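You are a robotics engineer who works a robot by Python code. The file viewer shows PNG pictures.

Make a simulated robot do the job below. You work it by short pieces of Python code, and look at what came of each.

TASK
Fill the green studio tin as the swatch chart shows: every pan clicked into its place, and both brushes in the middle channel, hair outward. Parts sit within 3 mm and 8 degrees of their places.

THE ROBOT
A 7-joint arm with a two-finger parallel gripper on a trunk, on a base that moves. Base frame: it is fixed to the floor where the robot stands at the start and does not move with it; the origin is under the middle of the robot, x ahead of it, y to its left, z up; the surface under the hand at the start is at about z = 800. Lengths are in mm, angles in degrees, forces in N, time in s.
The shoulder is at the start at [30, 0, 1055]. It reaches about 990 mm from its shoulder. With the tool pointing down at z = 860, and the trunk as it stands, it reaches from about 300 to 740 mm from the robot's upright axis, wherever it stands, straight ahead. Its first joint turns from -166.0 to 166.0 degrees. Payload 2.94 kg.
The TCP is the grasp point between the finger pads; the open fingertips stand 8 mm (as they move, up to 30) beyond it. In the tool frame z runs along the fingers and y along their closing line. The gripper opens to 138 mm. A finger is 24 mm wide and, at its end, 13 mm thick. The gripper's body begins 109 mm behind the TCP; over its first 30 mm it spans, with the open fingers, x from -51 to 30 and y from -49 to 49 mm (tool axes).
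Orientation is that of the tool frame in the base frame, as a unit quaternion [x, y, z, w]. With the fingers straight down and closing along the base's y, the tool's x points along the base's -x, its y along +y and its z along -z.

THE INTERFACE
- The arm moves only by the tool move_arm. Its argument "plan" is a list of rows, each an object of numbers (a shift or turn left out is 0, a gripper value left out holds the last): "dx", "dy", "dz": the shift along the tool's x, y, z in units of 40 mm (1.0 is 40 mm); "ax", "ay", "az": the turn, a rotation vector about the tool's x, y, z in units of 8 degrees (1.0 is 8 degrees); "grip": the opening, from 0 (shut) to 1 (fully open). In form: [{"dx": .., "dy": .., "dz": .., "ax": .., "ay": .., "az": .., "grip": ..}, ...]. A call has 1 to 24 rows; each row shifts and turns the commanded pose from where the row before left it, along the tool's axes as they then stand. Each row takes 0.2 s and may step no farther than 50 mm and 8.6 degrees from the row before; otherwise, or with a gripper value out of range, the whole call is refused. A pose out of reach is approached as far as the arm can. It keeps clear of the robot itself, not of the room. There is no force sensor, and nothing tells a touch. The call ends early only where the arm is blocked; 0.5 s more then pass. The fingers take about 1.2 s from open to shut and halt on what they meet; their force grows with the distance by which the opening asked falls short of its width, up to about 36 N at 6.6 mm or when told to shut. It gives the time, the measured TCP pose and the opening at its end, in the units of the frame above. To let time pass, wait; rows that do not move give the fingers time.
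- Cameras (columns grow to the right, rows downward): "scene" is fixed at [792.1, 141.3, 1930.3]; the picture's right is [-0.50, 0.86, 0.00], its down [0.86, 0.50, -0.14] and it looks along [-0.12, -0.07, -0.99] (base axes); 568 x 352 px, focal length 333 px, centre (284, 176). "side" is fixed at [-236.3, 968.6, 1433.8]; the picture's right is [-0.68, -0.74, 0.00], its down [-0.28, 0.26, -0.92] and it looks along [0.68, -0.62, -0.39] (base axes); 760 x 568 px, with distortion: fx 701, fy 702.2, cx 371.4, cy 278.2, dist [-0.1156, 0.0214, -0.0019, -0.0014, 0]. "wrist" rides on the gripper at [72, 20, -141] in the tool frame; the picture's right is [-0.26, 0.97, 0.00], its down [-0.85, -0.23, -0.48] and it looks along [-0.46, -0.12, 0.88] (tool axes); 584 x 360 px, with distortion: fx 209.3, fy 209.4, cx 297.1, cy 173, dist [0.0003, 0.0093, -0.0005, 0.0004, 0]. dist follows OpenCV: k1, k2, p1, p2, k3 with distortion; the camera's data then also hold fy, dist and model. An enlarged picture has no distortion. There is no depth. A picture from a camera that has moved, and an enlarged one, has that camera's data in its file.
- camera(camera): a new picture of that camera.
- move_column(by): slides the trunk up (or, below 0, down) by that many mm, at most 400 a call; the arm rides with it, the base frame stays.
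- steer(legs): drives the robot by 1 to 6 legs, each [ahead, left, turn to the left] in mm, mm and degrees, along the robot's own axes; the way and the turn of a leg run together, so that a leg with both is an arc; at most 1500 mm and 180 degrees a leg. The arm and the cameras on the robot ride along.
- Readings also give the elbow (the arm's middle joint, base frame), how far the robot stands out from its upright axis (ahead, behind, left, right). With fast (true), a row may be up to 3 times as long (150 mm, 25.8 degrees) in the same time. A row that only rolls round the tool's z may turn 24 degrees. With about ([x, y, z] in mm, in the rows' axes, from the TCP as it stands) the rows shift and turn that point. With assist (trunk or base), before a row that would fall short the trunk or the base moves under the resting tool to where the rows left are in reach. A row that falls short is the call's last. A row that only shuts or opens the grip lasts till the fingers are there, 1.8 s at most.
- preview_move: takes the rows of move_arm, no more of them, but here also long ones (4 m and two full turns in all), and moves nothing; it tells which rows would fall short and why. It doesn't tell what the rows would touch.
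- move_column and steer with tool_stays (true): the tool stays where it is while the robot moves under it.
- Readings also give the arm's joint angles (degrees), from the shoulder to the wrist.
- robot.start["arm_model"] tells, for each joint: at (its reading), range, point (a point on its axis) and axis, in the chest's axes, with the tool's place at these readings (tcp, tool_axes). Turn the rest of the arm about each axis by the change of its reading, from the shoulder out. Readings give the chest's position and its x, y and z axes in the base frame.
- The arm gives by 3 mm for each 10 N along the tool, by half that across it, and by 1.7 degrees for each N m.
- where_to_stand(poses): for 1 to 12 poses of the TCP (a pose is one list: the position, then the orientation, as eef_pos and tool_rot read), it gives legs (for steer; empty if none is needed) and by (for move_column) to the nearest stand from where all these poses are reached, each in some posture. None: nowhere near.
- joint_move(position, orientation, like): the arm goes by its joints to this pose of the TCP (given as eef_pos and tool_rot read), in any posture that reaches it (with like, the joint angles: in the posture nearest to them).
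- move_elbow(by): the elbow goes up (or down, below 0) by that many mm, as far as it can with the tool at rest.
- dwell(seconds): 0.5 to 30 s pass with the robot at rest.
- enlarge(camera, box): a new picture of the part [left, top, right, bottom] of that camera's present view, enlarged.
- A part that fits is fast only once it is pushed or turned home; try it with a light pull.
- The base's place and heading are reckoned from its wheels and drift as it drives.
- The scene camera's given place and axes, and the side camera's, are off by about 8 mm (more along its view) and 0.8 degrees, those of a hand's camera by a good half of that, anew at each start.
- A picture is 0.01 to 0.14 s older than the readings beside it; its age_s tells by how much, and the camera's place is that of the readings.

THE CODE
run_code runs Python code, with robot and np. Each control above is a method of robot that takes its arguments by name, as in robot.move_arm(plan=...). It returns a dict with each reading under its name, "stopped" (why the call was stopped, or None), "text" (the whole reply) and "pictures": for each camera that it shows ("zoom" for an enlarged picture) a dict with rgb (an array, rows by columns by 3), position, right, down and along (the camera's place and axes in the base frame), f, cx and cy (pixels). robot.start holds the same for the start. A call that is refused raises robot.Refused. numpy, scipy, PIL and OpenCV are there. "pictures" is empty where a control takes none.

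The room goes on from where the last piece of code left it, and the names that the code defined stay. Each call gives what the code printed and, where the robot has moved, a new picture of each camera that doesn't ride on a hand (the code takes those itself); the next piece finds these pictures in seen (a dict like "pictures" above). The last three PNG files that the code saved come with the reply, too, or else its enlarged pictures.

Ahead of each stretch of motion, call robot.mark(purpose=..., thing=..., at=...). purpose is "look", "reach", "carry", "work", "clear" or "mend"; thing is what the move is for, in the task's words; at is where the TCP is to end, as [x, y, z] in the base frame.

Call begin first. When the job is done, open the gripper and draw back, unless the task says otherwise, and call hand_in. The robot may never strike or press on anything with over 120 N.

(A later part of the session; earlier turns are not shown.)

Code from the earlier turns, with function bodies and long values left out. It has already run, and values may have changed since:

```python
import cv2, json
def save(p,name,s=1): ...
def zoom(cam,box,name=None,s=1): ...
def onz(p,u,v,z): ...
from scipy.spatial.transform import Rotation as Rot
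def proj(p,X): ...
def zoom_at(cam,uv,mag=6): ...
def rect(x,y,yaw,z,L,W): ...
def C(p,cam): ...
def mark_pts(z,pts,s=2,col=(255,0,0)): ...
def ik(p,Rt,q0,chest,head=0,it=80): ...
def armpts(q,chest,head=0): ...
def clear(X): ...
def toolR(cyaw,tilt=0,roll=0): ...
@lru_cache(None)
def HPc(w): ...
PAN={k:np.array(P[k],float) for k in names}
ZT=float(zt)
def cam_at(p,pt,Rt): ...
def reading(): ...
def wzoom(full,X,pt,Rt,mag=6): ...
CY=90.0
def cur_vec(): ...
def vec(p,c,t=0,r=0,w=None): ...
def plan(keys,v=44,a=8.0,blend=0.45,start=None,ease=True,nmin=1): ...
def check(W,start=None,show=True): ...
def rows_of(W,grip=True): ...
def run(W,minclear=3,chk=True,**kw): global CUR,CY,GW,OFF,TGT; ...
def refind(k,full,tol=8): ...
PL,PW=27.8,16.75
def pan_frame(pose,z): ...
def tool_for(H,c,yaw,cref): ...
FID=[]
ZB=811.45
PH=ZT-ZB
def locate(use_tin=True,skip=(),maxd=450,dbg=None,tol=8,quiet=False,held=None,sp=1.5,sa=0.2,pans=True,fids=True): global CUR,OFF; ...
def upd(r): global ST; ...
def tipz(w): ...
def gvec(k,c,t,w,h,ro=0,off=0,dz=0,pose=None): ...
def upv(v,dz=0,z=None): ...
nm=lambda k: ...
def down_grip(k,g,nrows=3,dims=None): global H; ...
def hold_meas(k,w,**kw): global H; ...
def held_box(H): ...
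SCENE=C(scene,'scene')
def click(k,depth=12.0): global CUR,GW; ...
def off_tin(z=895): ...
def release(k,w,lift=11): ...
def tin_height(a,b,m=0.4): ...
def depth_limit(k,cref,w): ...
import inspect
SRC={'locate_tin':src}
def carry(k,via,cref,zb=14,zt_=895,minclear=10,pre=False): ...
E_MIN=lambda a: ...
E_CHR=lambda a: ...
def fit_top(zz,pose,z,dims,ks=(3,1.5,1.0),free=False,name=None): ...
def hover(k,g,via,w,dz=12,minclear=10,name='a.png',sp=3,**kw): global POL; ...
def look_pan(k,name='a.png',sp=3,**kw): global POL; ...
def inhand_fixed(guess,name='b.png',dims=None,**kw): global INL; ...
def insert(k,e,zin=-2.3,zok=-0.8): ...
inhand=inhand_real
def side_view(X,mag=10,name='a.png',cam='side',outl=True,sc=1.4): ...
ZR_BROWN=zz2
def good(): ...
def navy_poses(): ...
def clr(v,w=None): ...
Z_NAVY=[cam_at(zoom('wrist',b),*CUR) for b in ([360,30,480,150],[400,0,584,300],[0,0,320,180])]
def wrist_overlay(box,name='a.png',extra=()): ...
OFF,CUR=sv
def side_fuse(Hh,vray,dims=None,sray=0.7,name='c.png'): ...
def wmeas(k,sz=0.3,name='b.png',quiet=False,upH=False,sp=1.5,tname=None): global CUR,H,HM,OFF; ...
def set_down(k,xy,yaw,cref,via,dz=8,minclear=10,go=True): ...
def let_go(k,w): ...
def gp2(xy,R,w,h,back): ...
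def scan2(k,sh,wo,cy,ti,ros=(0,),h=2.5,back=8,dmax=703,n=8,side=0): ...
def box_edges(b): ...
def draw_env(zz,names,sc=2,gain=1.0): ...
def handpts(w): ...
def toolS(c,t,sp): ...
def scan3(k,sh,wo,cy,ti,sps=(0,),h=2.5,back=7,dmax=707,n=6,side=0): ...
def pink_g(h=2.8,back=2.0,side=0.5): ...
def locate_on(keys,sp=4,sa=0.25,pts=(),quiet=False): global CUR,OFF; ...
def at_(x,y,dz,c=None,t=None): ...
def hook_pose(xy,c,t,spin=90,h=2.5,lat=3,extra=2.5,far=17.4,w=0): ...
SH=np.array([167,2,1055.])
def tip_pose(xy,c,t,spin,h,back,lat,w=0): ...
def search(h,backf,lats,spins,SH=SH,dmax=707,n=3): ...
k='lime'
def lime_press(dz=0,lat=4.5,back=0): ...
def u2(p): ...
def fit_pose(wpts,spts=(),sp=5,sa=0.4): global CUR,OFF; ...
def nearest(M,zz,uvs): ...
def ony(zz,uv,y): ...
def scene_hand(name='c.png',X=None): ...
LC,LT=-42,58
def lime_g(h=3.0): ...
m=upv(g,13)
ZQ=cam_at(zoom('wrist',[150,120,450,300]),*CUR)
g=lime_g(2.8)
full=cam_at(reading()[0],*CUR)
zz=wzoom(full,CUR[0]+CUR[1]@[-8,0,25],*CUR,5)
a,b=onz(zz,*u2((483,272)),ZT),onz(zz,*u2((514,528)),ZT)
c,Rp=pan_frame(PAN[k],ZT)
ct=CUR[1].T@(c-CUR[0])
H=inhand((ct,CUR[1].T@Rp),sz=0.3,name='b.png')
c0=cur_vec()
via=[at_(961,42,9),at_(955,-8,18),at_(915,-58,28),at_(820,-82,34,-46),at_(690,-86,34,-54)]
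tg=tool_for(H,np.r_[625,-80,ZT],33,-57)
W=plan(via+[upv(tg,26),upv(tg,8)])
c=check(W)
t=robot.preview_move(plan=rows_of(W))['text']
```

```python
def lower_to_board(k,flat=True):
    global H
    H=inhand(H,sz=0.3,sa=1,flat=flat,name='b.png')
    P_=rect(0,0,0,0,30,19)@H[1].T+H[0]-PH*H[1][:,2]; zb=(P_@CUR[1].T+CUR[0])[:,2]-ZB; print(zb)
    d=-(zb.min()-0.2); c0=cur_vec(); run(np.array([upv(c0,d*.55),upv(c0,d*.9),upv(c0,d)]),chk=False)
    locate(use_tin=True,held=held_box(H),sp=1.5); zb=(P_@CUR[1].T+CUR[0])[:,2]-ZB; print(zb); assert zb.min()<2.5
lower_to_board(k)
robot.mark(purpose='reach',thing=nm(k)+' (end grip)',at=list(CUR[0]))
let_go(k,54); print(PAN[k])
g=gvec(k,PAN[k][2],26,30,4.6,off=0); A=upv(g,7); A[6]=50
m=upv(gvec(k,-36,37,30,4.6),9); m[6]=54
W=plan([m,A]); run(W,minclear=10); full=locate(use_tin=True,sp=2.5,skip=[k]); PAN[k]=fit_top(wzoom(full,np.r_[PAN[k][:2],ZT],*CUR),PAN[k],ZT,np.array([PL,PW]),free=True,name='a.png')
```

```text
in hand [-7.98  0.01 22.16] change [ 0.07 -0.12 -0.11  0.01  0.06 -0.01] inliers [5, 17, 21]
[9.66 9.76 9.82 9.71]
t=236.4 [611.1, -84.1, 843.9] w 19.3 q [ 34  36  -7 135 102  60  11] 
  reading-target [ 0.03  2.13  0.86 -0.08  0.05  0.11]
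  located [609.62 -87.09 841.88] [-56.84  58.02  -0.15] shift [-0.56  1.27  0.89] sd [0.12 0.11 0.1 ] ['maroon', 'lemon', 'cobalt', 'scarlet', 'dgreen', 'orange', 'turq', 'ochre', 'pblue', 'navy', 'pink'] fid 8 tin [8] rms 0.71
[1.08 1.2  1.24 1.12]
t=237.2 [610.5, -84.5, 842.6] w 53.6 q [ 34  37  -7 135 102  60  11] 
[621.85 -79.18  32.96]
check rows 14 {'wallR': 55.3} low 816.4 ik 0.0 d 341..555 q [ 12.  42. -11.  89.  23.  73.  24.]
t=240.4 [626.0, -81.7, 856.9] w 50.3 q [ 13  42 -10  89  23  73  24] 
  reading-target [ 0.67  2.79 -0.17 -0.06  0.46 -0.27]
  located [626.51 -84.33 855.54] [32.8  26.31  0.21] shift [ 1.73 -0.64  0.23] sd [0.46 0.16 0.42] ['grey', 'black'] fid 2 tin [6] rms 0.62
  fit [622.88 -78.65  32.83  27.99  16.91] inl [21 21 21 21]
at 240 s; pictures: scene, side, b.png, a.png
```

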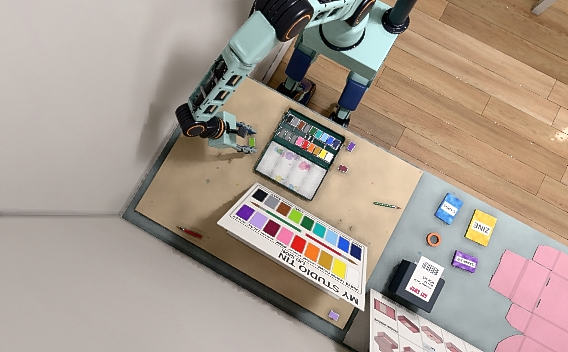

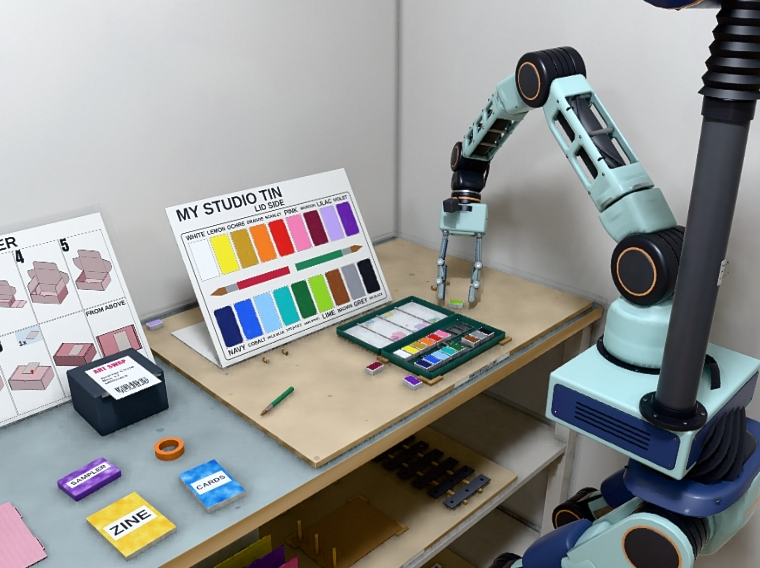

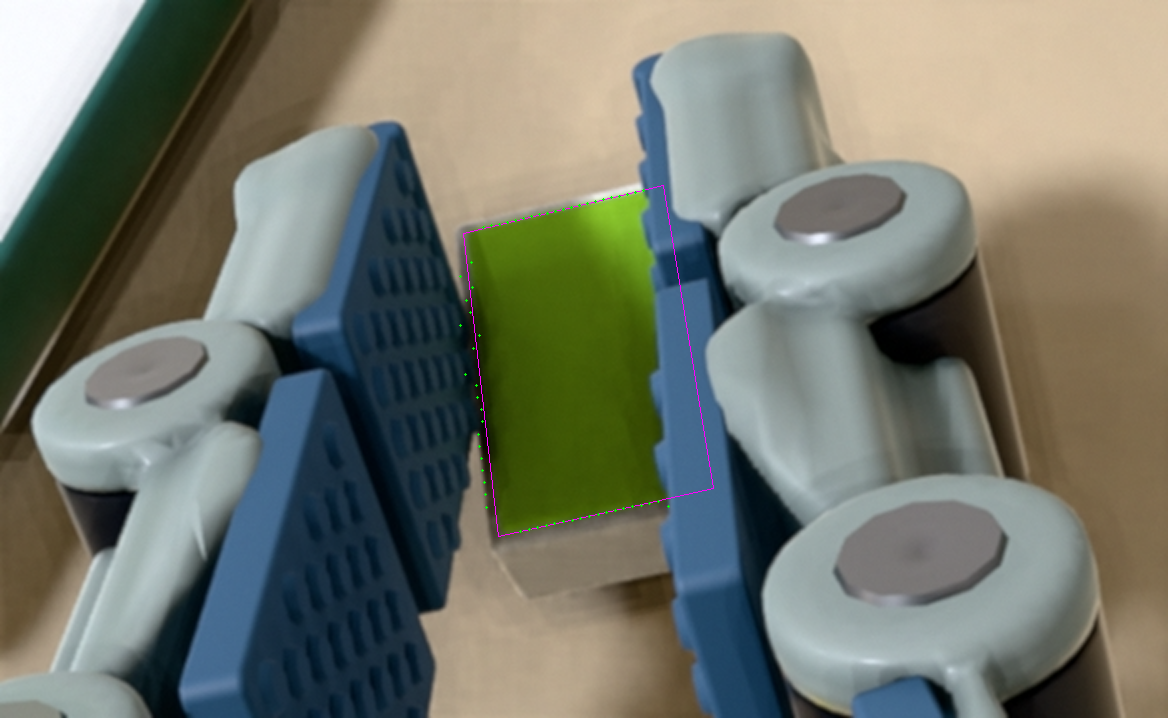

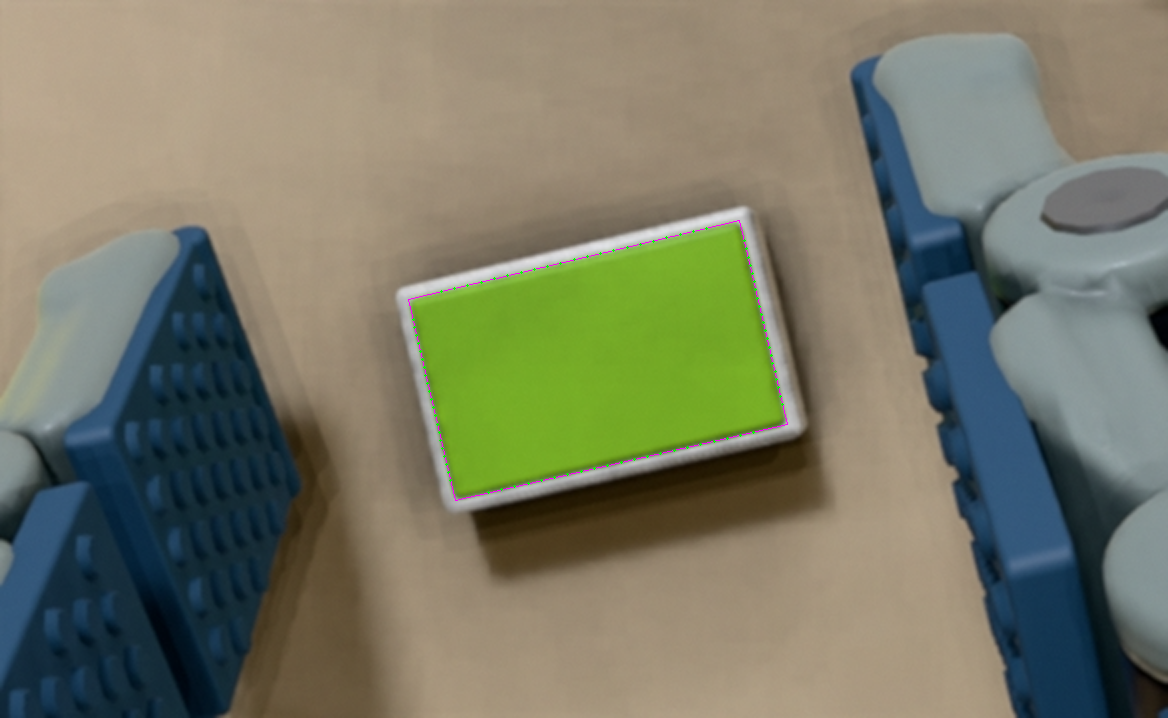

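```python
SIDE_BIAS=1.2
_sf=side_fuse
src=inspect.getsource(side_fuse).replace("if n<6 or abs(t)>3: return None","t-=SIDE_BIAS\n    if n<6 or abs(t)>3.5: return None"); exec(src,globals()); SRC['side_fuse']=src
g=gvec(k,PAN[k][2],26,30,4.8,off=-1); down_grip(k,g); H=hold_meas(k,30,use_tin=True); dl=depth_limit(k,1,30); HM=H; good(); assert dl>1.5 and abs(ST['opening']-30)<1
e=carry(k,[upv(cur_vec(),32)],1,zt_=892)
```

```text
t=241.1 [624.1, -80.0, 848.9] w 50.3 q [ 13  43 -10  90  23  72  24] 
  reading-target [-1.02 -0.63 -0.99 -0.12  0.07 -0.07]
t=241.9 [624.1, -80.0, 849.0] w 29.8 q [ 13  43 -10  90  23  72  24] 
  located [625.99 -83.54 847.7 ] [32.68 26.48  0.26] shift [-0.24  0.4  -0.91] sd [0.36 0.14 0.37] ['grey', 'black'] fid 2 tin [6] rms 0.60
  in hand [-6.09 -0.   24.97] change [ 0.09 -0.   -0.42  0.01  0.22  0.  ] inliers [21, 21, 21]
  pan top z 822.64, lowest tip 3.5 above the pan bottom
  fingertips allow 2.7 mm (obstacle height 5.5)
check rows 7 {} low 828.1 ik 0.0 d 330..552 q [  3.  15.  -9. 136.  42.  44.  42.]
t=243.8 [487.2, 56.6, 865.9] w 29.8 q [  4  15  -9 136  42  44  42] 
  reading-target [ 1.21 -0.55 -2.7   0.18 -0.37  0.09]
  starts [(220, [0.0, 0.0, 0.0]), (219, [-0.1, 0.0, -0.1]), (218, [-0.0, 0.0, 0.0]), (215, [-0.0, 0.0, 0.1])]
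  vs dead reckoning [-2.48  0.82 -5.11]
  tin moved [-0.02 -0.24 -0.  ] 166
  in hand [-6.03  0.06 24.87] change [ 0.06  0.07 -0.1   0.01  0.05  0.02] inliers [21, 1, 21]
  located [485.33  53.94 863.75] [ 1.71 27.43 -1.74] shift [ 0.08 -0.38  0.11] sd [0.17 0.19 0.3 ] seated 7 edges x/y 101 11 mad 0.12
  side: along wrist ray 0.27 sens 0.84 inl 21/23 [16  0  7  0]
  >> lime bottom rel. well [-1.37  1.39  9.81 -0.21 -1.49 -1.  ]
at 244 s; pictures: scene, side, b.png, c.png
```

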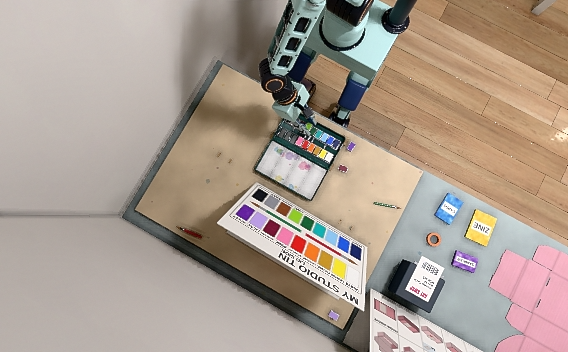

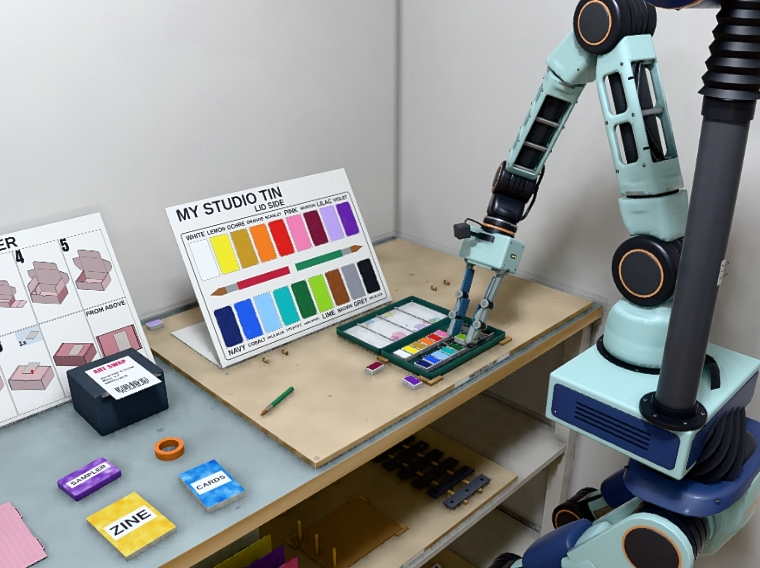

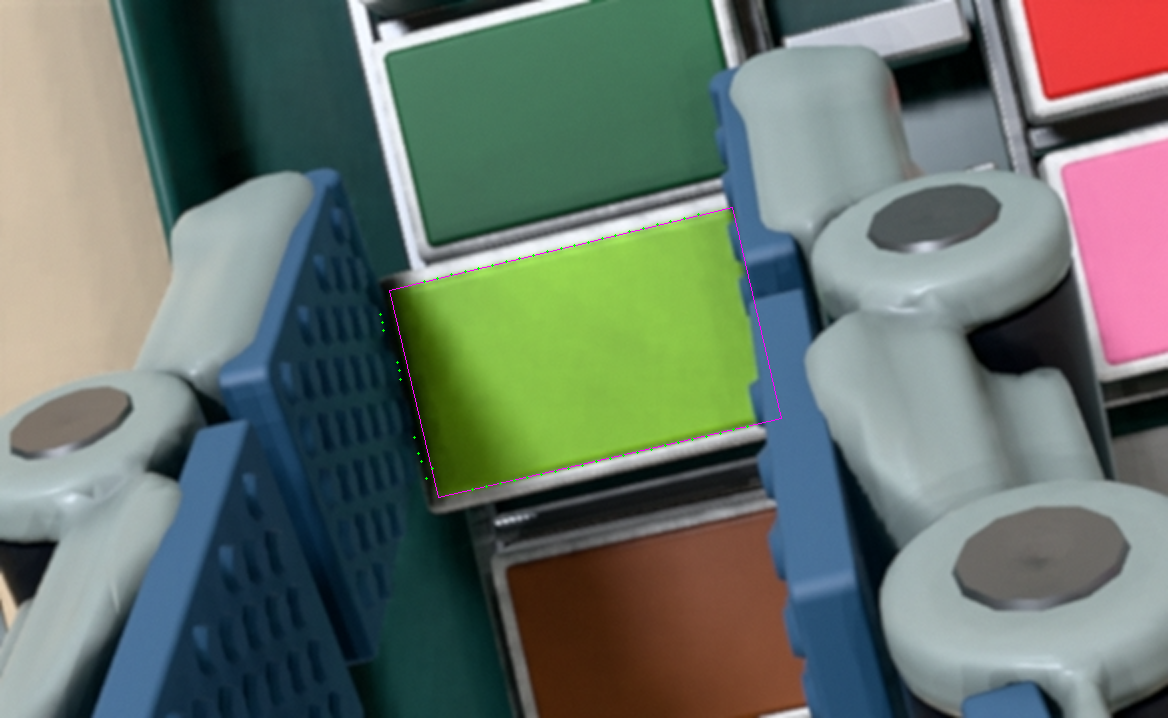

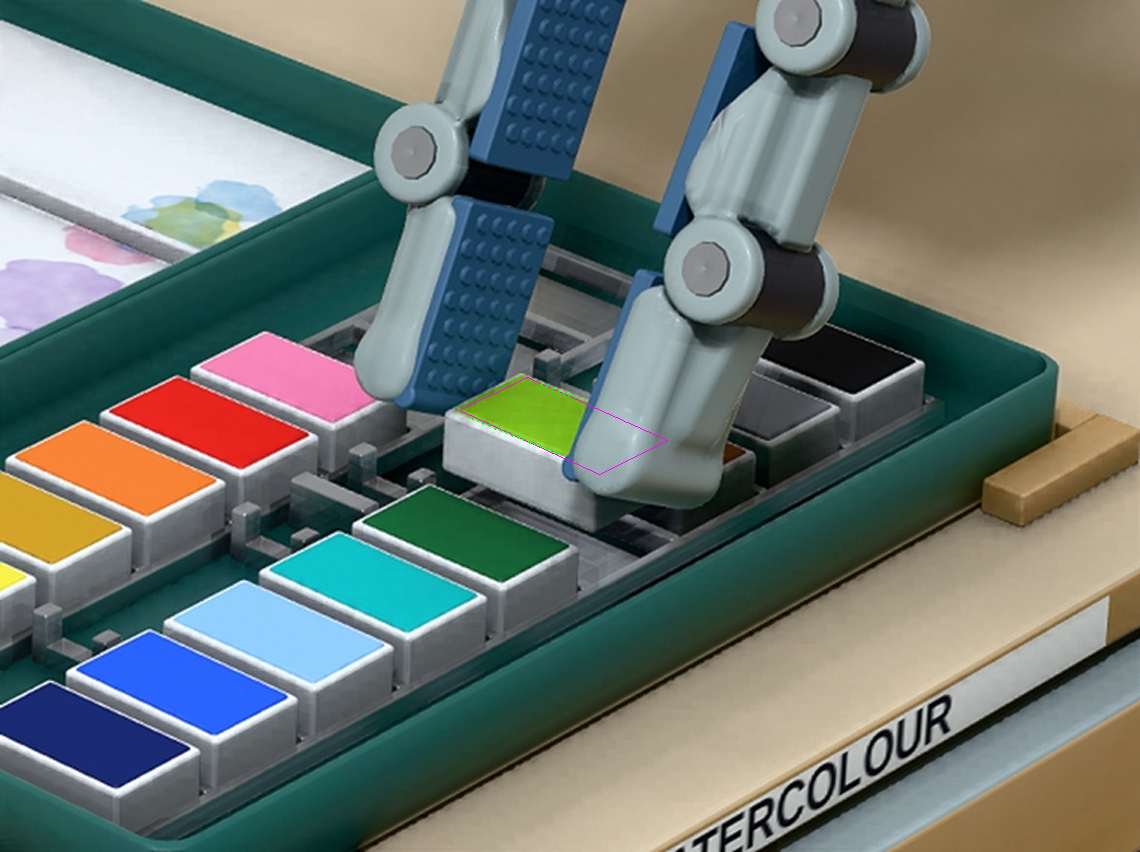

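```python
print(np.degrees(Rot.from_matrix(OFF[1]).as_rotvec()))
e=insert(k,e,zin=-2.0); print(e)
if e[2]<-0.8 and np.abs(e[:2]).max()<0.75:
    release(k,35,lift=11); click(k)
```

```text
[ 1.14 -1.17 -0.31]
t=244.8 [489.1, 54.0, 859.0] w 29.8 q [  4  16  -8 136  43  43  41] 
  reading-target [ 0.21 -1.41  1.77 -0.03 -0.06 -0.04]
  tin moved [ 0.01  0.24 -0.  ] 179
  tin moved [-0.02 -0.19 -0.  ] 163
  in hand [-5.98  0.06 24.75] change [ 0.06 -0.01 -0.11  0.    0.02  0.01] inliers [21, 1, 21]
  side: along wrist ray -0.10 sens 0.83 inl 22/24 [16  0  8  0]
  >> lime bottom rel. well [ 0.17 -1.3   3.09 -0.09 -1.48 -0.96]
t=245.6 [486.8, 55.6, 858.8] w 29.8 q [  4  16  -8 136  43  43  40] 
  reading-target [-0.69  0.17  0.22 -0.01 -0.01  0.08]
  tin moved [0.02 0.2  0.  ] 178
  tin moved [-0.02 -0.22  0.  ] 162
  in hand [-5.98  0.06 24.76] change [ 0.05 -0.   -0.11  0.    0.02  0.01] inliers [21, 1, 21]
  side: along wrist ray -0.34 sens 0.83 inl 24/24 [16  0  8  0]
  >> lime bottom rel. well [-0.9   0.42  1.46 -0.11 -1.46 -0.93]
t=246.4 [488.4, 54.0, 855.6] w 29.8 q [  4  16  -8 136  44  43  40] 
  reading-target [-0.58 -0.9   0.18 -0.    0.19 -0.2 ]
  tin moved [0.02 0.23 0.  ] 178
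  in hand [-5.97  0.06 24.76] change [ 0.06 -0.01 -0.11  0.    0.02  0.01] inliers [21, 1, 21]
  side: along wrist ray -0.32 sens 0.83 inl 21/24 [16  0  8  0]
  >> lime bottom rel. well [-0.34 -0.36  0.   -0.12 -1.47 -0.93]
t=247.1 [488.5, 54.2, 854.9] w 29.8 q [  4  17  -8 136  44  43  40] 
  in hand [-5.97  0.05 24.75] change [ 0.06 -0.01 -0.12  0.    0.02  0.01] inliers [21, 0, 21]
  side: along wrist ray -0.64 sens 0.83 inl 21/24 [16  0  8  0]
  >> lime bottom rel. well [ 0.21 -0.08 -0.78 -0.14 -1.39 -0.8 ]
t=247.8 [486.8, 53.6, 853.6] w 29.8 q [  4  17  -8 136  44  43  39] 
  in hand [-5.98  0.06 24.76] change [ 0.05 -0.01 -0.11  0.    0.02  0.01] inliers [21, 1, 21]
  side: along wrist ray -0.31 sens 0.83 inl 22/24 [16  0  8  0]
  >> lime bottom rel. well [-0.03 -0.42 -1.71 -0.14 -1.5  -0.94]
[-0.03 -0.42 -1.71 -0.14 -1.5  -0.94]
t=248.4 [486.6, 54.2, 854.0] w 34.9 q [  5  17  -8 136  44  42  39] 
t=249.2 [486.9, 54.4, 865.1] w 34.9 q [  4  15  -9 136  42  44  42] 
  tin moved [-0.01 -0.22  0.  ] 160
  located [486.12  52.   863.16] [ 1.74 27.36 -1.81] shift [-0.28  1.71  0.51] sd [0.17 0.27 0.33] seated 8 edges x/y 101 7 mad 0.11
  SEAT lime [('wrist', array([-0.14, -0.56, -0.06])), ('side', array([-0.72,  0.31,  0.01])), ('scene', array([-0.28, -0.17, -0.08]))]
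t=250.5 [487.4, 57.9, 857.9] w 0.0 q [  4  17  -8 136  44  43  39] 
  pressed; reading above contact by -0.5
at 251 s; pictures: scene, side, b.png, c.png, a.png
```

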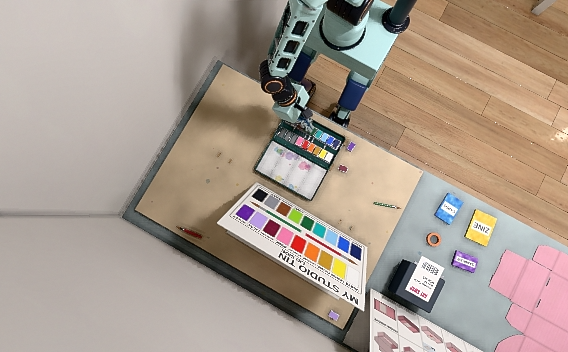

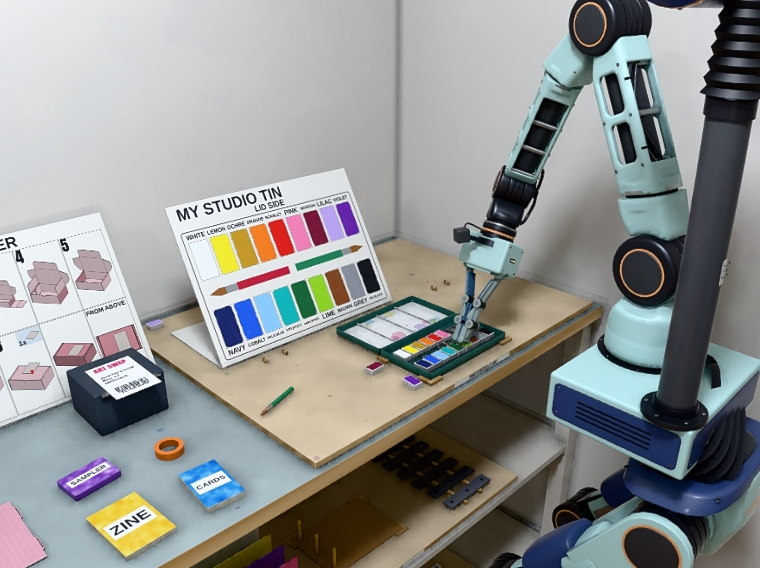

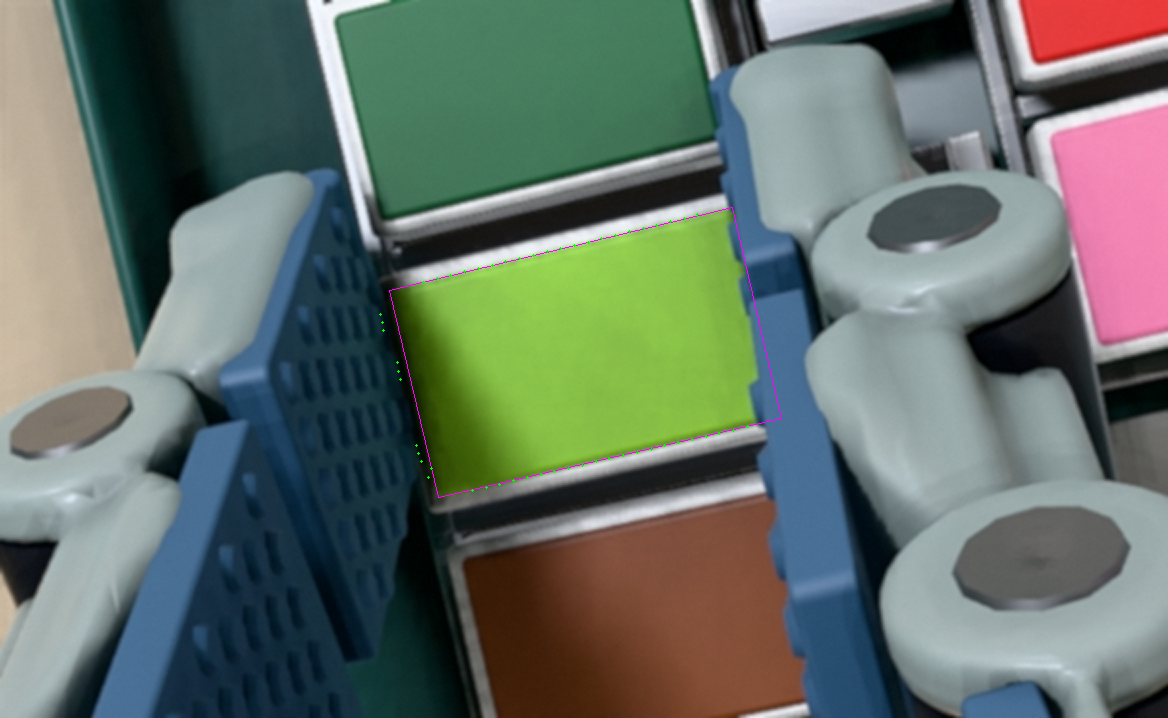

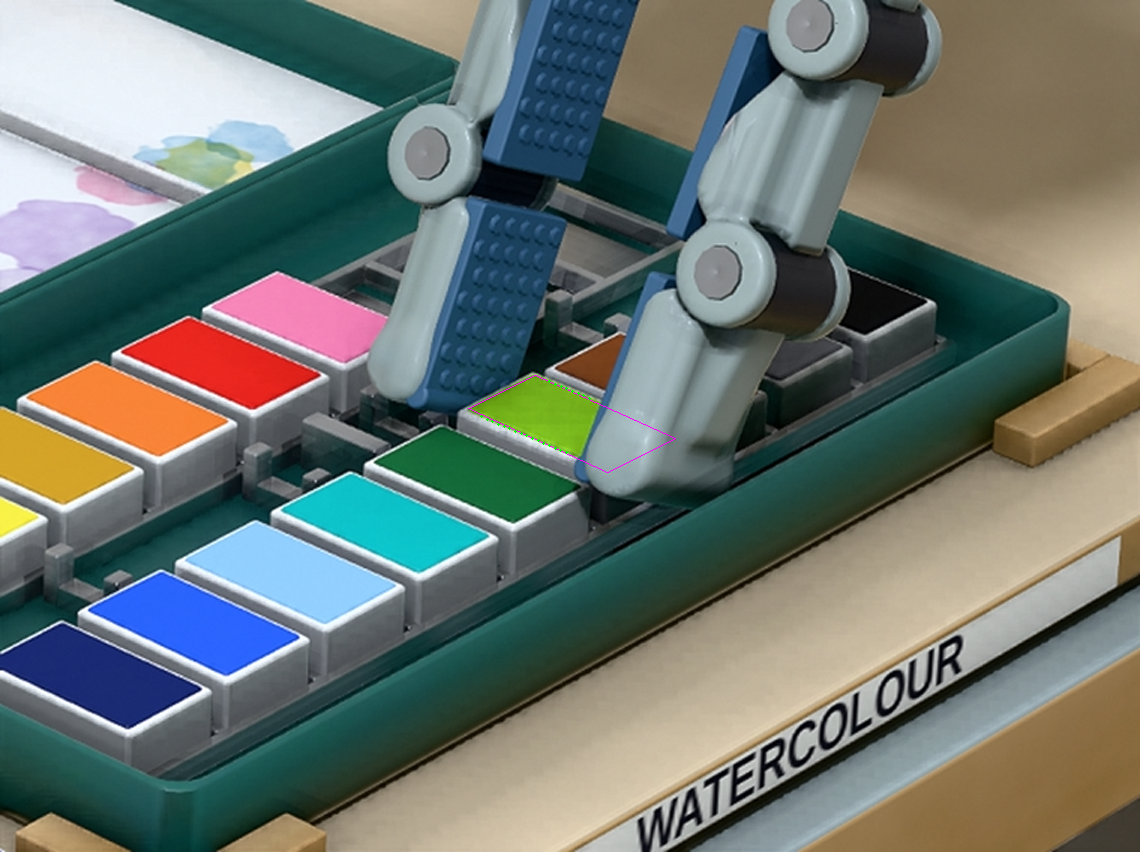

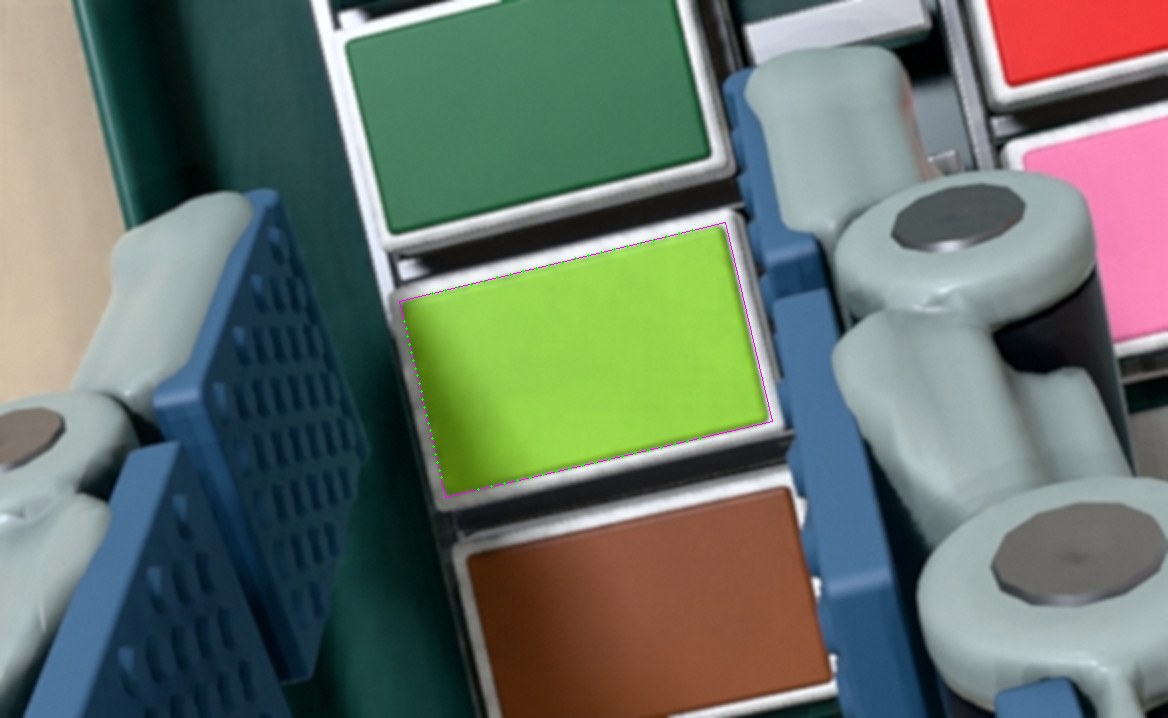

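```python
def reset_rot():
    global OFF,CUR
    _,pr,Rr=reading(); p=OFF[0]+OFF[1]@pr; OFF=(p-pr,np.eye(3)); CUR=(CUR[0],Rr)
reset_rot(); print(cur_vec())
ZA=ZB+3.9
zz=Z_NAVY[0]; s_=1.8
def un(p,s): return (np.array(p,float)+.5)/s-.5
he=onz(zz,*un((403,124),s_),ZA); fe=onz(zz,*un((566,474),s_),ZA); tp=onz(zz,*un((630,607),s_),ZA)
print(he,fe,tp,np.linalg.norm(fe-he),np.linalg.norm(tp-he))
zz=ZR_BROWN; he2=onz(zz,*u2((222,35)),ZA); fe2=onz(zz,*u2((693,281)),ZA); tp2=onz(zz,*u2((925,405)),ZA); print(he2,fe2,tp2,np.linalg.norm(tp2-he2))
zs=C(zoom_at('scene',proj(SCENE,np.array([985,-105,815.]))[0],6),'scene'); save(mark_pts(zs,[he,tp]) if False else zs,'a.png',2); print(proj(zs,np.array([he,fe,tp]))*2+.5)
RB=(he+he2)/2; RU=((tp+tp2)/2-RB); RU/=np.linalg.norm(RU); print(RB,np.degrees(np.arctan2(RU[1],RU[0])))
q0=np.array(ST['joint angles'],float); CH=np.array([137,2,1055.]); out=[]
def brush_g(X,c,t,h=1.3,w=8):
    R=toolR(c,t); e=tipz(w); sx=12 if t<0 else -12; low=R@[sx,0,e]; x=R[:,0]*[1,1,0]; x/=np.linalg.norm(x)
    return vec(np.r_[X[:2]+np.sign(sx)*3.5*x[:2]-low[:2],ZB+h-low[2]],c,t)
for s in (35,45,55):
    for c in range(40,80,4):
        for t in range(-36,-19,2):
            g=brush_g(RB+s*RU,c,t); R=toolR(c,t); d=np.linalg.norm(g[:3]-272*R[:,2]-SH)
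            if d>706 or d<692: continue
            q,e=ik(g[:3],R,[3,75,-10,30,0,60,30],CH); cl=clear(np.vstack([HPc(55)@R.T+g[:3],armpts(q,CH)])); out.append((min(cl.values()),s,c,t,d,min(cl,key=cl.get),q))
for s in (35,45,55):
    for c in range(40,80,4):
        o=[o for o in out if o[1]==s and o[2]==c]
        if o: o=max(o,key=lambda a:a[0]); print('clear %.1f s %d c %d t %d d %.0f %s'%o[:6],np.round(o[6]))
```

```text
[486.95  55.36 844.43   1.62  26.72  -0.93   0.  ]
[979.41 -60.38 815.35] [ 987.65 -122.45  815.35] [ 991.76 -151.23  815.35] 62.6139422786883 91.67898007755008
[980.6  -59.6  815.35] [ 989.41 -121.63  815.35] [ 993.49 -152.18  815.35] 93.47877399262806
[[719.37 420.79]
 [512.93 332.13]
 [417.07 292.1 ]]
[980.   -59.99 815.35] -82.16618463594428
clear -1.6 s 35 c 44 t -36 d 700 chart [ -9.  74. -24.  33.  -7.  51.  56.]
clear -1.9 s 35 c 48 t -34 d 698 chart [ -7.  73. -21.  35.  -6.  49.  50.]
clear -1.6 s 35 c 52 t -30 d 705 chart [ -3.  75. -16.  28.  -4.  54.  42.]
clear -2.0 s 35 c 56 t -30 d 700 chart [ -3.  72. -15.  34.  -4.  50.  37.]
clear -0.1 s 35 c 60 t -28 d 703 chart [ -1.  73. -12.  31.  -2.  52.  31.]
clear 6.5 s 35 c 64 t -28 d 699 chart [  0.  71. -10.  34.  -2.  49.  26.]
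clear 14.7 s 35 c 68 t -26 d 705 chart [ 2. 73. -8. 29. -1. 54. 20.]
clear 12.7 s 35 c 72 t -26 d 703 chart [ 3. 72. -6. 31. -1. 52. 14.]
clear 13.7 s 35 c 76 t -26 d 701 chart [ 4. 71. -4. 32. -0. 51.  9.]
clear -1.7 s 45 c 44 t -36 d 701 chart [ -8.  75. -23.  32.  -7.  51.  55.]
clear -1.4 s 45 c 48 t -36 d 693 chart [ -8.  72. -22.  39.  -7.  45.  51.]
clear -1.7 s 45 c 52 t -32 d 699 chart [ -4.  73. -17.  34.  -5.  49.  42.]
clear -0.5 s 45 c 56 t -30 d 701 chart [ -2.  73. -14.  32.  -3.  50.  36.]
clear 8.3 s 45 c 60 t -28 d 705 chart [  0.  74. -12.  29.  -2.  53.  30.]
clear 16.3 s 45 c 64 t -28 d 701 chart [  1.  72. -10.  32.  -2.  50.  25.]
clear 17.6 s 45 c 68 t -28 d 698 chart [ 2. 71. -8. 35. -1. 48. 20.]
clear 17.5 s 45 c 72 t -26 d 705 chart [ 4. 73. -6. 29. -0. 53. 14.]
clear 23.2 s 45 c 76 t -26 d 703 chart [ 5. 72. -4. 30.  0. 52.  8.]
clear -2.0 s 55 c 44 t -36 d 702 chart [ -6.  75. -23.  31.  -7.  51.  54.]
clear -1.1 s 55 c 48 t -34 d 701 chart [ -5.  74. -20.  33.  -6.  50.  48.]
clear -1.8 s 55 c 52 t -34 d 694 chart [ -4.  71. -19.  38.  -5.  45.  43.]
clear 2.9 s 55 c 56 t -30 d 703 chart [ -1.  73. -14.  31.  -3.  51.  35.]
clear 12.4 s 55 c 60 t -30 d 698 chart [  0.  71. -13.  35.  -3.  48.  30.]
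clear 24.6 s 55 c 64 t -28 d 703 chart [  2.  73. -10.  30.  -2.  51.  24.]
clear 22.0 s 55 c 68 t -28 d 700 chart [ 3. 71. -8. 33. -1. 49. 19.]
clear 23.7 s 55 c 72 t -28 d 698 chart [ 4. 70. -6. 35. -1. 47. 13.]
clear 32.9 s 55 c 76 t -26 d 706 chart [ 6. 74. -4. 28.  0. 53.  7.]
at 251 s; pictures: a.png
```

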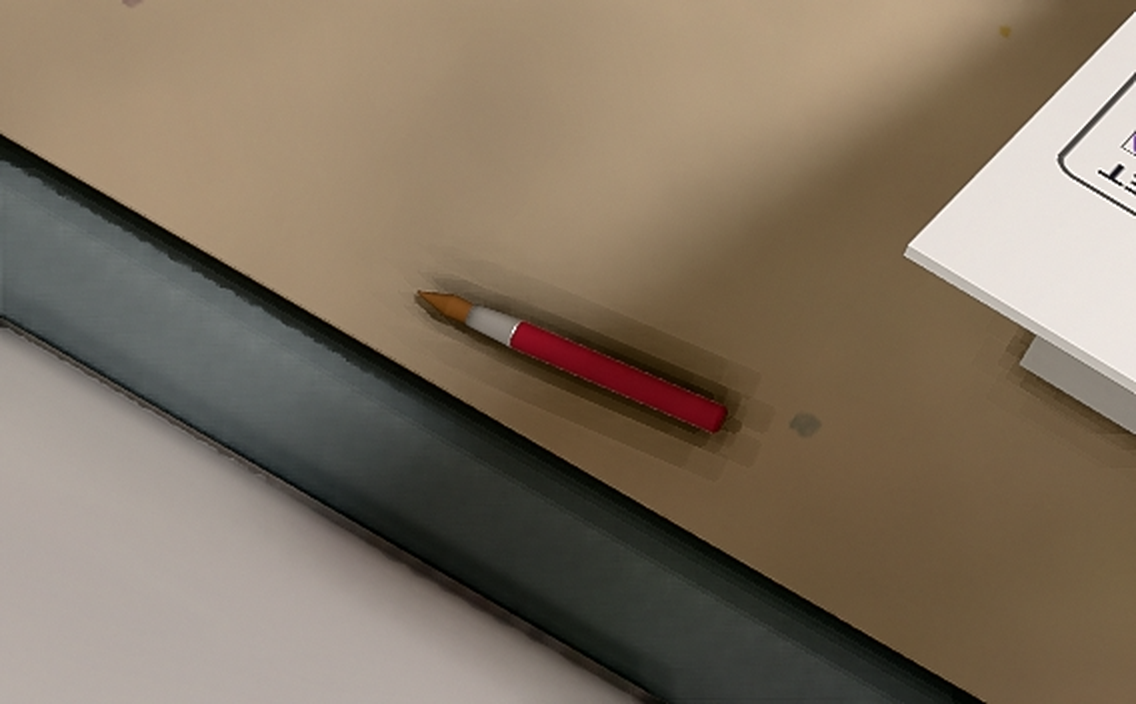

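```python
BC,BT,BS=63,-29,47
g=brush_g(RB+BS*RU,BC,BT,0.9); print(g)
v1=upv(g,30); v1[:2]+=[-22,-14]
via=[off_tin(),vec([660,-70,900],24,6,0,55),vec([850,-135,892],50,-17),v1]
W=np.vstack([upv(cur_vec(),9),upv(cur_vec(),20),plan(via+[upv(g,16)],start=upv(cur_vec(),20))]); c=check(W)
g_=g.copy(); g_[6]=55; t=robot.preview_move(plan=rows_of(np.vstack([W,g_])))['text']; print(t); check(np.array([g_]),start=W[-1])
if c>12 and 'every row' in t:
    robot.mark(purpose='reach',thing='red brush',at=list(g[:3])); run(W,minclear=12)
    full=locate(use_tin=False,sp=4,sa=0.4); save(full,'a.png',1.8); Z3=scene_hand()
```

```text
[ 980.38 -103.48  843.     63.    -29.      0.       nan]
check rows 17 {'chart': -1.4, 'wallB': 32.6} low 818.9 ik 0.0 d 330..701 q [  1.  71. -11.  33.  -1.  50.  26.]
every row is in reach
check rows 1 {'chart': 14.0, 'wallB': 32.6} low 811.2 ik 0.0 d 700..700 q [ -0.  72. -14.  33.   1.  49.  25.]
at 251 s; pictures: scene, side
```

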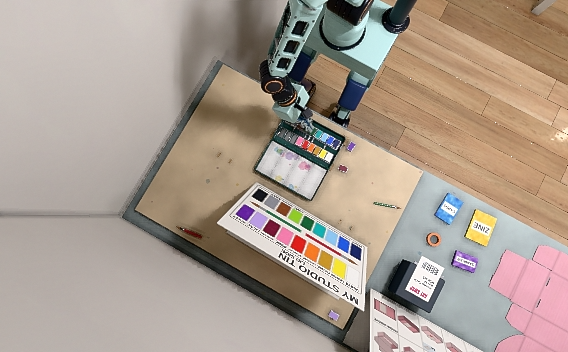

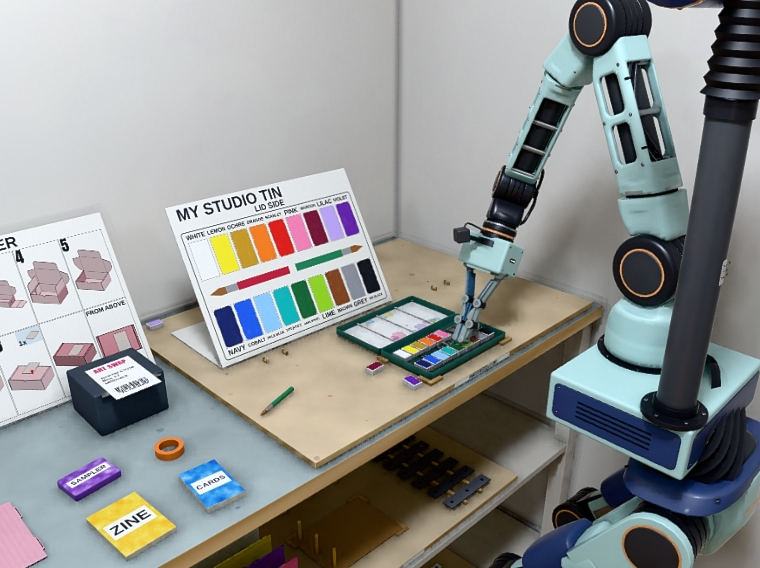

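```python
g=brush_g(RB+BS*RU,BC,BT,2.4)
v1=upv(g,28); v1[:2]+=[-10,-22]
via=[off_tin(),vec([640,-80,900],35,8,0,55),vec([820,-160,890],63,-14),vec([920,-150,880],65,-24),v1]
W=np.vstack([upv(cur_vec(),9),upv(cur_vec(),20),plan(via+[upv(g,15)],start=upv(cur_vec(),20))]); c=check(W)
g_=g.copy(); g_[6]=55; t=robot.preview_move(plan=rows_of(np.vstack([W,g_])))['text']; print(t); check(np.array([g_]),start=W[-1])
if c>12 and 'every row' in t:
    robot.mark(purpose='reach',thing='red brush',at=list(g[:3])); run(W,minclear=12)
    full=locate(use_tin=False,sp=4,sa=0.4); save(full,'a.png',1.8); Z3=scene_hand()
else:
    for w_ in W: print(np.round(w_),clr(w_))
```

```text
check rows 18 {'chart': 10.0, 'wallB': 32.6} low 818.9 ik 0.0 d 330..701 q [  0.  71. -13.  33.   1.  50.  25.]
every row is in reach
check rows 1 {'chart': 14.3, 'wallB': 32.6} low 812.7 ik 0.0 d 700..700 q [ -0.  72. -14.  33.   1.  49.  25.]
[487.  55. 853.   2.  27.  -1.   0.] {}
[487.  55. 864.   2.  27.  -1.   0.] {}
[491.  52. 885.   3.  26.  -1.   2.] {}
[520.  26. 894.   9.  23.  -1.  12.] {}
[550.  -0. 897.  15.  19.  -1.  23.] {}
[580. -27. 898.  22.  15.  -0.  33.] {}
[611. -51. 898.  28.  12.  -0.  42.] {}
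[643. -74. 898.  34.   8.  -0.  49.] {}
[678. -95. 897.  41.   3.  -0.  53.] {}
[ 715. -113.  896.   47.   -1.   -0.   55.] {}
[ 752. -130.  894.   52.   -6.    0.   55.] {}
[ 790. -144.  891.   58.  -10.    0.   55.] {}
[ 830. -154.  889.   62.  -15.    0.   55.] {}
[ 871. -155.  885.   64.  -19.    0.   55.] {}
[ 911. -149.  881.   65.  -23.    0.   55.] {'chart': 51.3}
[ 949. -136.  876.   64.  -27.    0.   55.] {'chart': 25.1, 'wallB': 65.3}
[ 974. -117.  867.   63.  -29.    0.   55.] {'chart': 10.0, 'wallB': 39.3}
[ 980. -103.  859.   63.  -29.    0.   55.] {'chart': 13.1, 'wallB': 32.6}
at 251 s; pictures: scene, side
```

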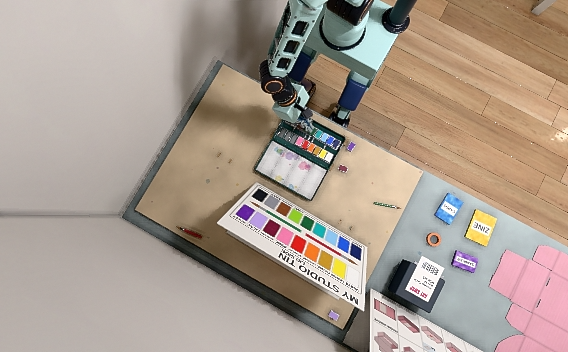

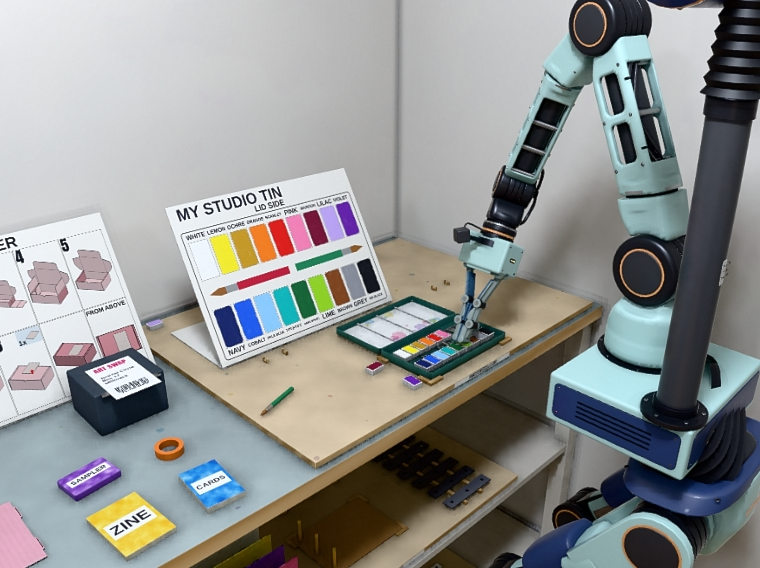

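```python
BC,BT,BS=64,-28.5,48
g=brush_g(RB+BS*RU,BC,BT,2.4); hv=upv(g,17); hv[1]-=11
v1=upv(g,28); v1[:2]+=[-8,-36]
via=[off_tin(),vec([640,-80,900],35,8,0,55),vec([820,-160,890],63,-14),vec([920,-158,880],65,-24),v1]
W=np.vstack([upv(cur_vec(),9),upv(cur_vec(),20),plan(via+[hv],start=upv(cur_vec(),20))]); c=check(W)
g_=g.copy(); g_[6]=55; t=robot.preview_move(plan=rows_of(np.vstack([W,g_])))['text']; print(t); check(np.array([g_]),start=W[-1])
if c>15 and 'every row' in t:
    robot.mark(purpose='reach',thing='red brush',at=list(g[:3])); run(W,minclear=12)
    full=locate(use_tin=False,sp=4,sa=0.4); save(full,'a.png',1.8); Z3=scene_hand()
```

```text
check rows 17 {'chart': 16.1, 'wallB': 33.1} low 818.9 ik 0.0 d 330..703 q [  2.  72. -12.  30.   1.  52.  23.]
every row is in reach
check rows 1 {'chart': 18.5, 'wallB': 32.9} low 812.7 ik 0.0 d 701..702 q [  1.  72. -13.  32.   1.  50.  24.]
check rows 17 {'chart': 16.1, 'wallB': 33.1} low 818.9 ik 0.0 d 330..703 q [  2.  72. -12.  30.   1.  52.  23.]
t=254.3 [983.2, -110.4, 861.4] w 55.1 q [  1  72 -12  31   0  52  23] 
  reading-target [-0.98  5.24 -3.9   0.39  0.57  0.78]
  located [ 983.14 -113.24  860.57] [ 64.18 -28.53   0.03] shift [ 2.44  2.46 -0.95] sd [0.77 0.27 0.96] [] fid 2 tin [] rms 0.05
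at 254 s; pictures: scene, side, a.png, c.png
```

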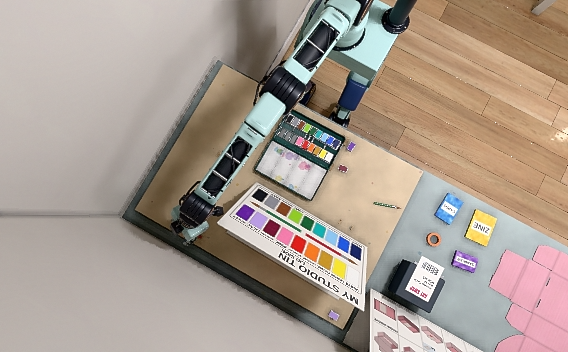

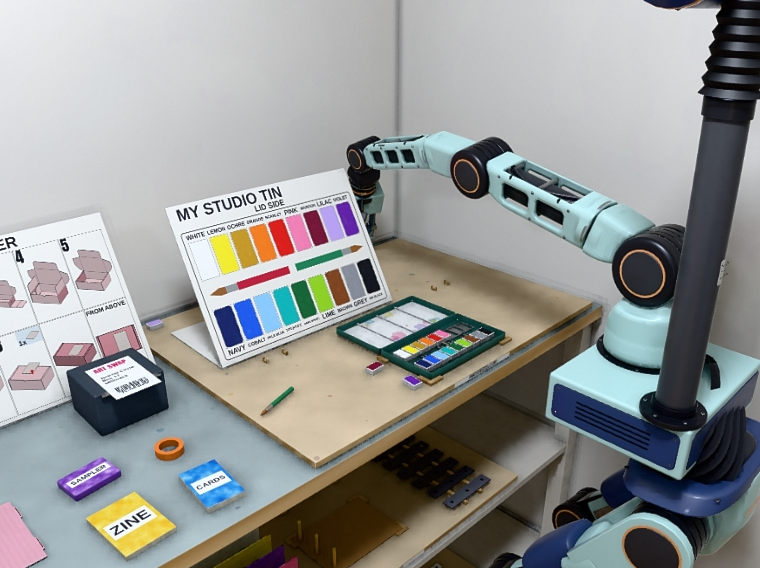

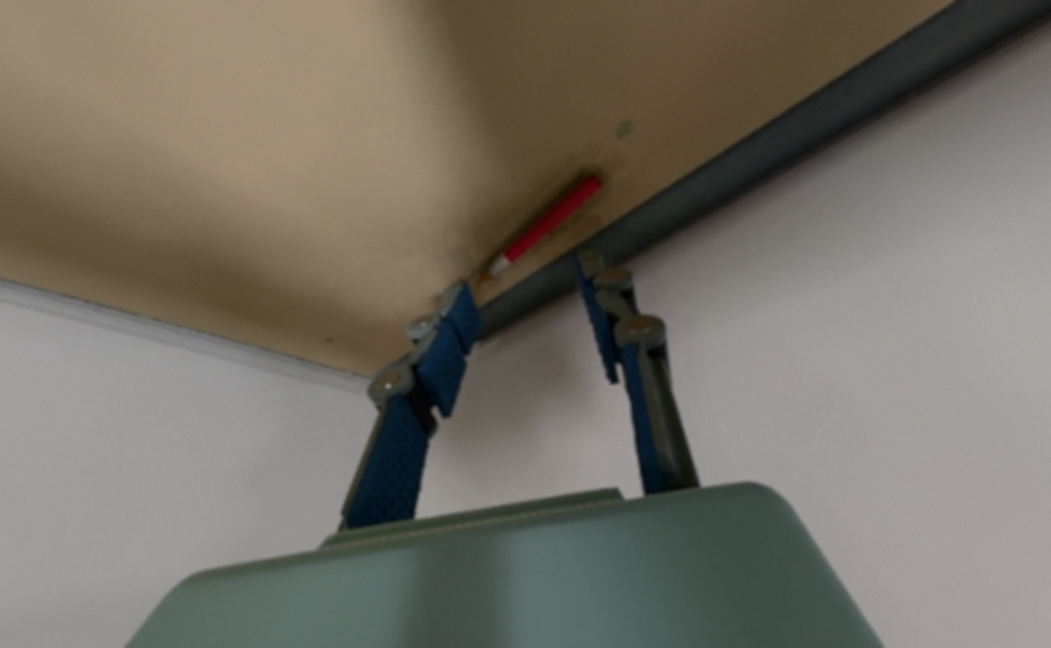

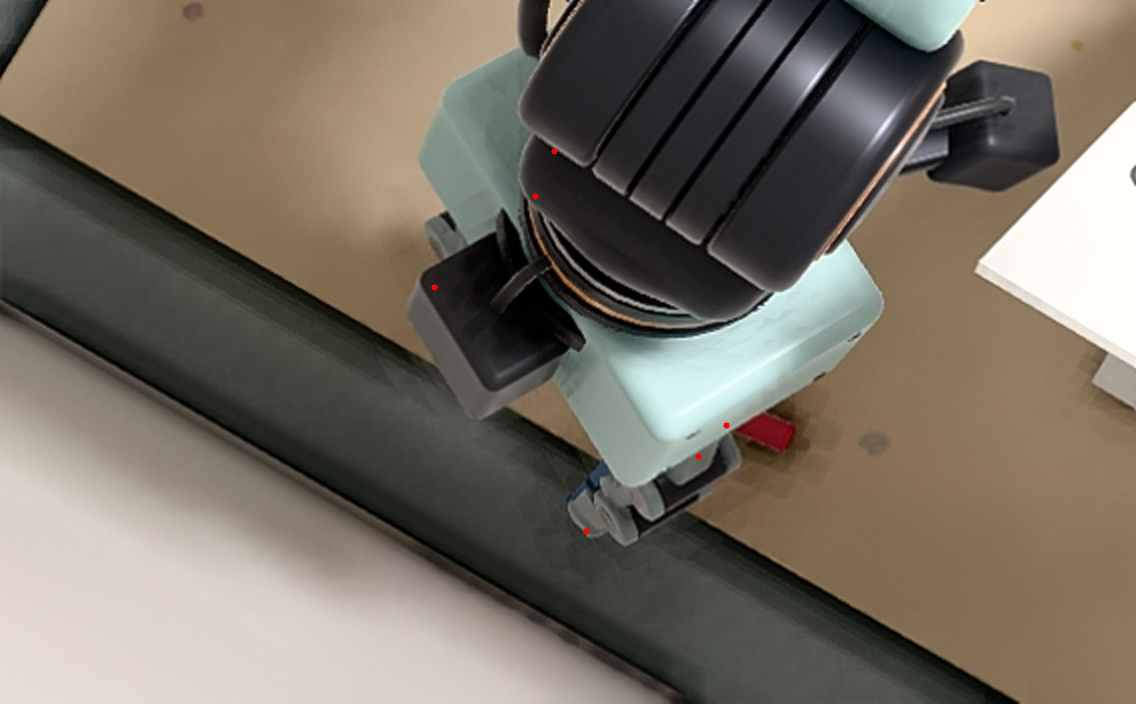

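```python
def brush_outline(zz,B,U,r=3.85):
    """silhouette of handle and ferrule for a brush from handle end B along U"""
    v=B+40*U-zz['position']; n=np.cross(U,v); n/=np.linalg.norm(n)
    prof=[(0,r),(62.6,r),(77,2.9),(92.3,0)]
    return np.array([B+s*U+q*n for s,q in prof]+[B+s*U-q*n for s,q in prof[::-1]])
def draw_brush(zz,B,U,name,sc=2,gain=1.0):
    im=cv2.resize(np.clip(zz['rgb']*gain,0,255).astype(np.uint8),None,fx=sc,fy=sc,interpolation=cv2.INTER_CUBIC)
    P=brush_outline(zz,B,U); q=np.round(((proj(zz,P)+.5)*sc-.5)*16).astype(np.int32)
    cv2.polylines(im,[q],True,(0,255,255),1,cv2.LINE_AA,4); cv2.polylines(im,[q[[1,6]]],False,(0,255,255),1,cv2.LINE_AA,4); save(im,name)
full=cam_at(reading()[0],*CUR); zz=wzoom(full,RB+40*RU,*CUR,4.5); draw_brush(zz,RB,RU,'a.png',gain=1.6)
print([(np.round(F['c'],1)) for F in FID if F['c'][0]>800])
```

```text
[array([ 963.9, -264.9,  811.5]), array([ 810.9, -140.5,  811.5]), array([969.3, -39.9, 811.5]), array([ 804.9, -206.4,  811.5])]
at 254 s; pictures: a.png
```

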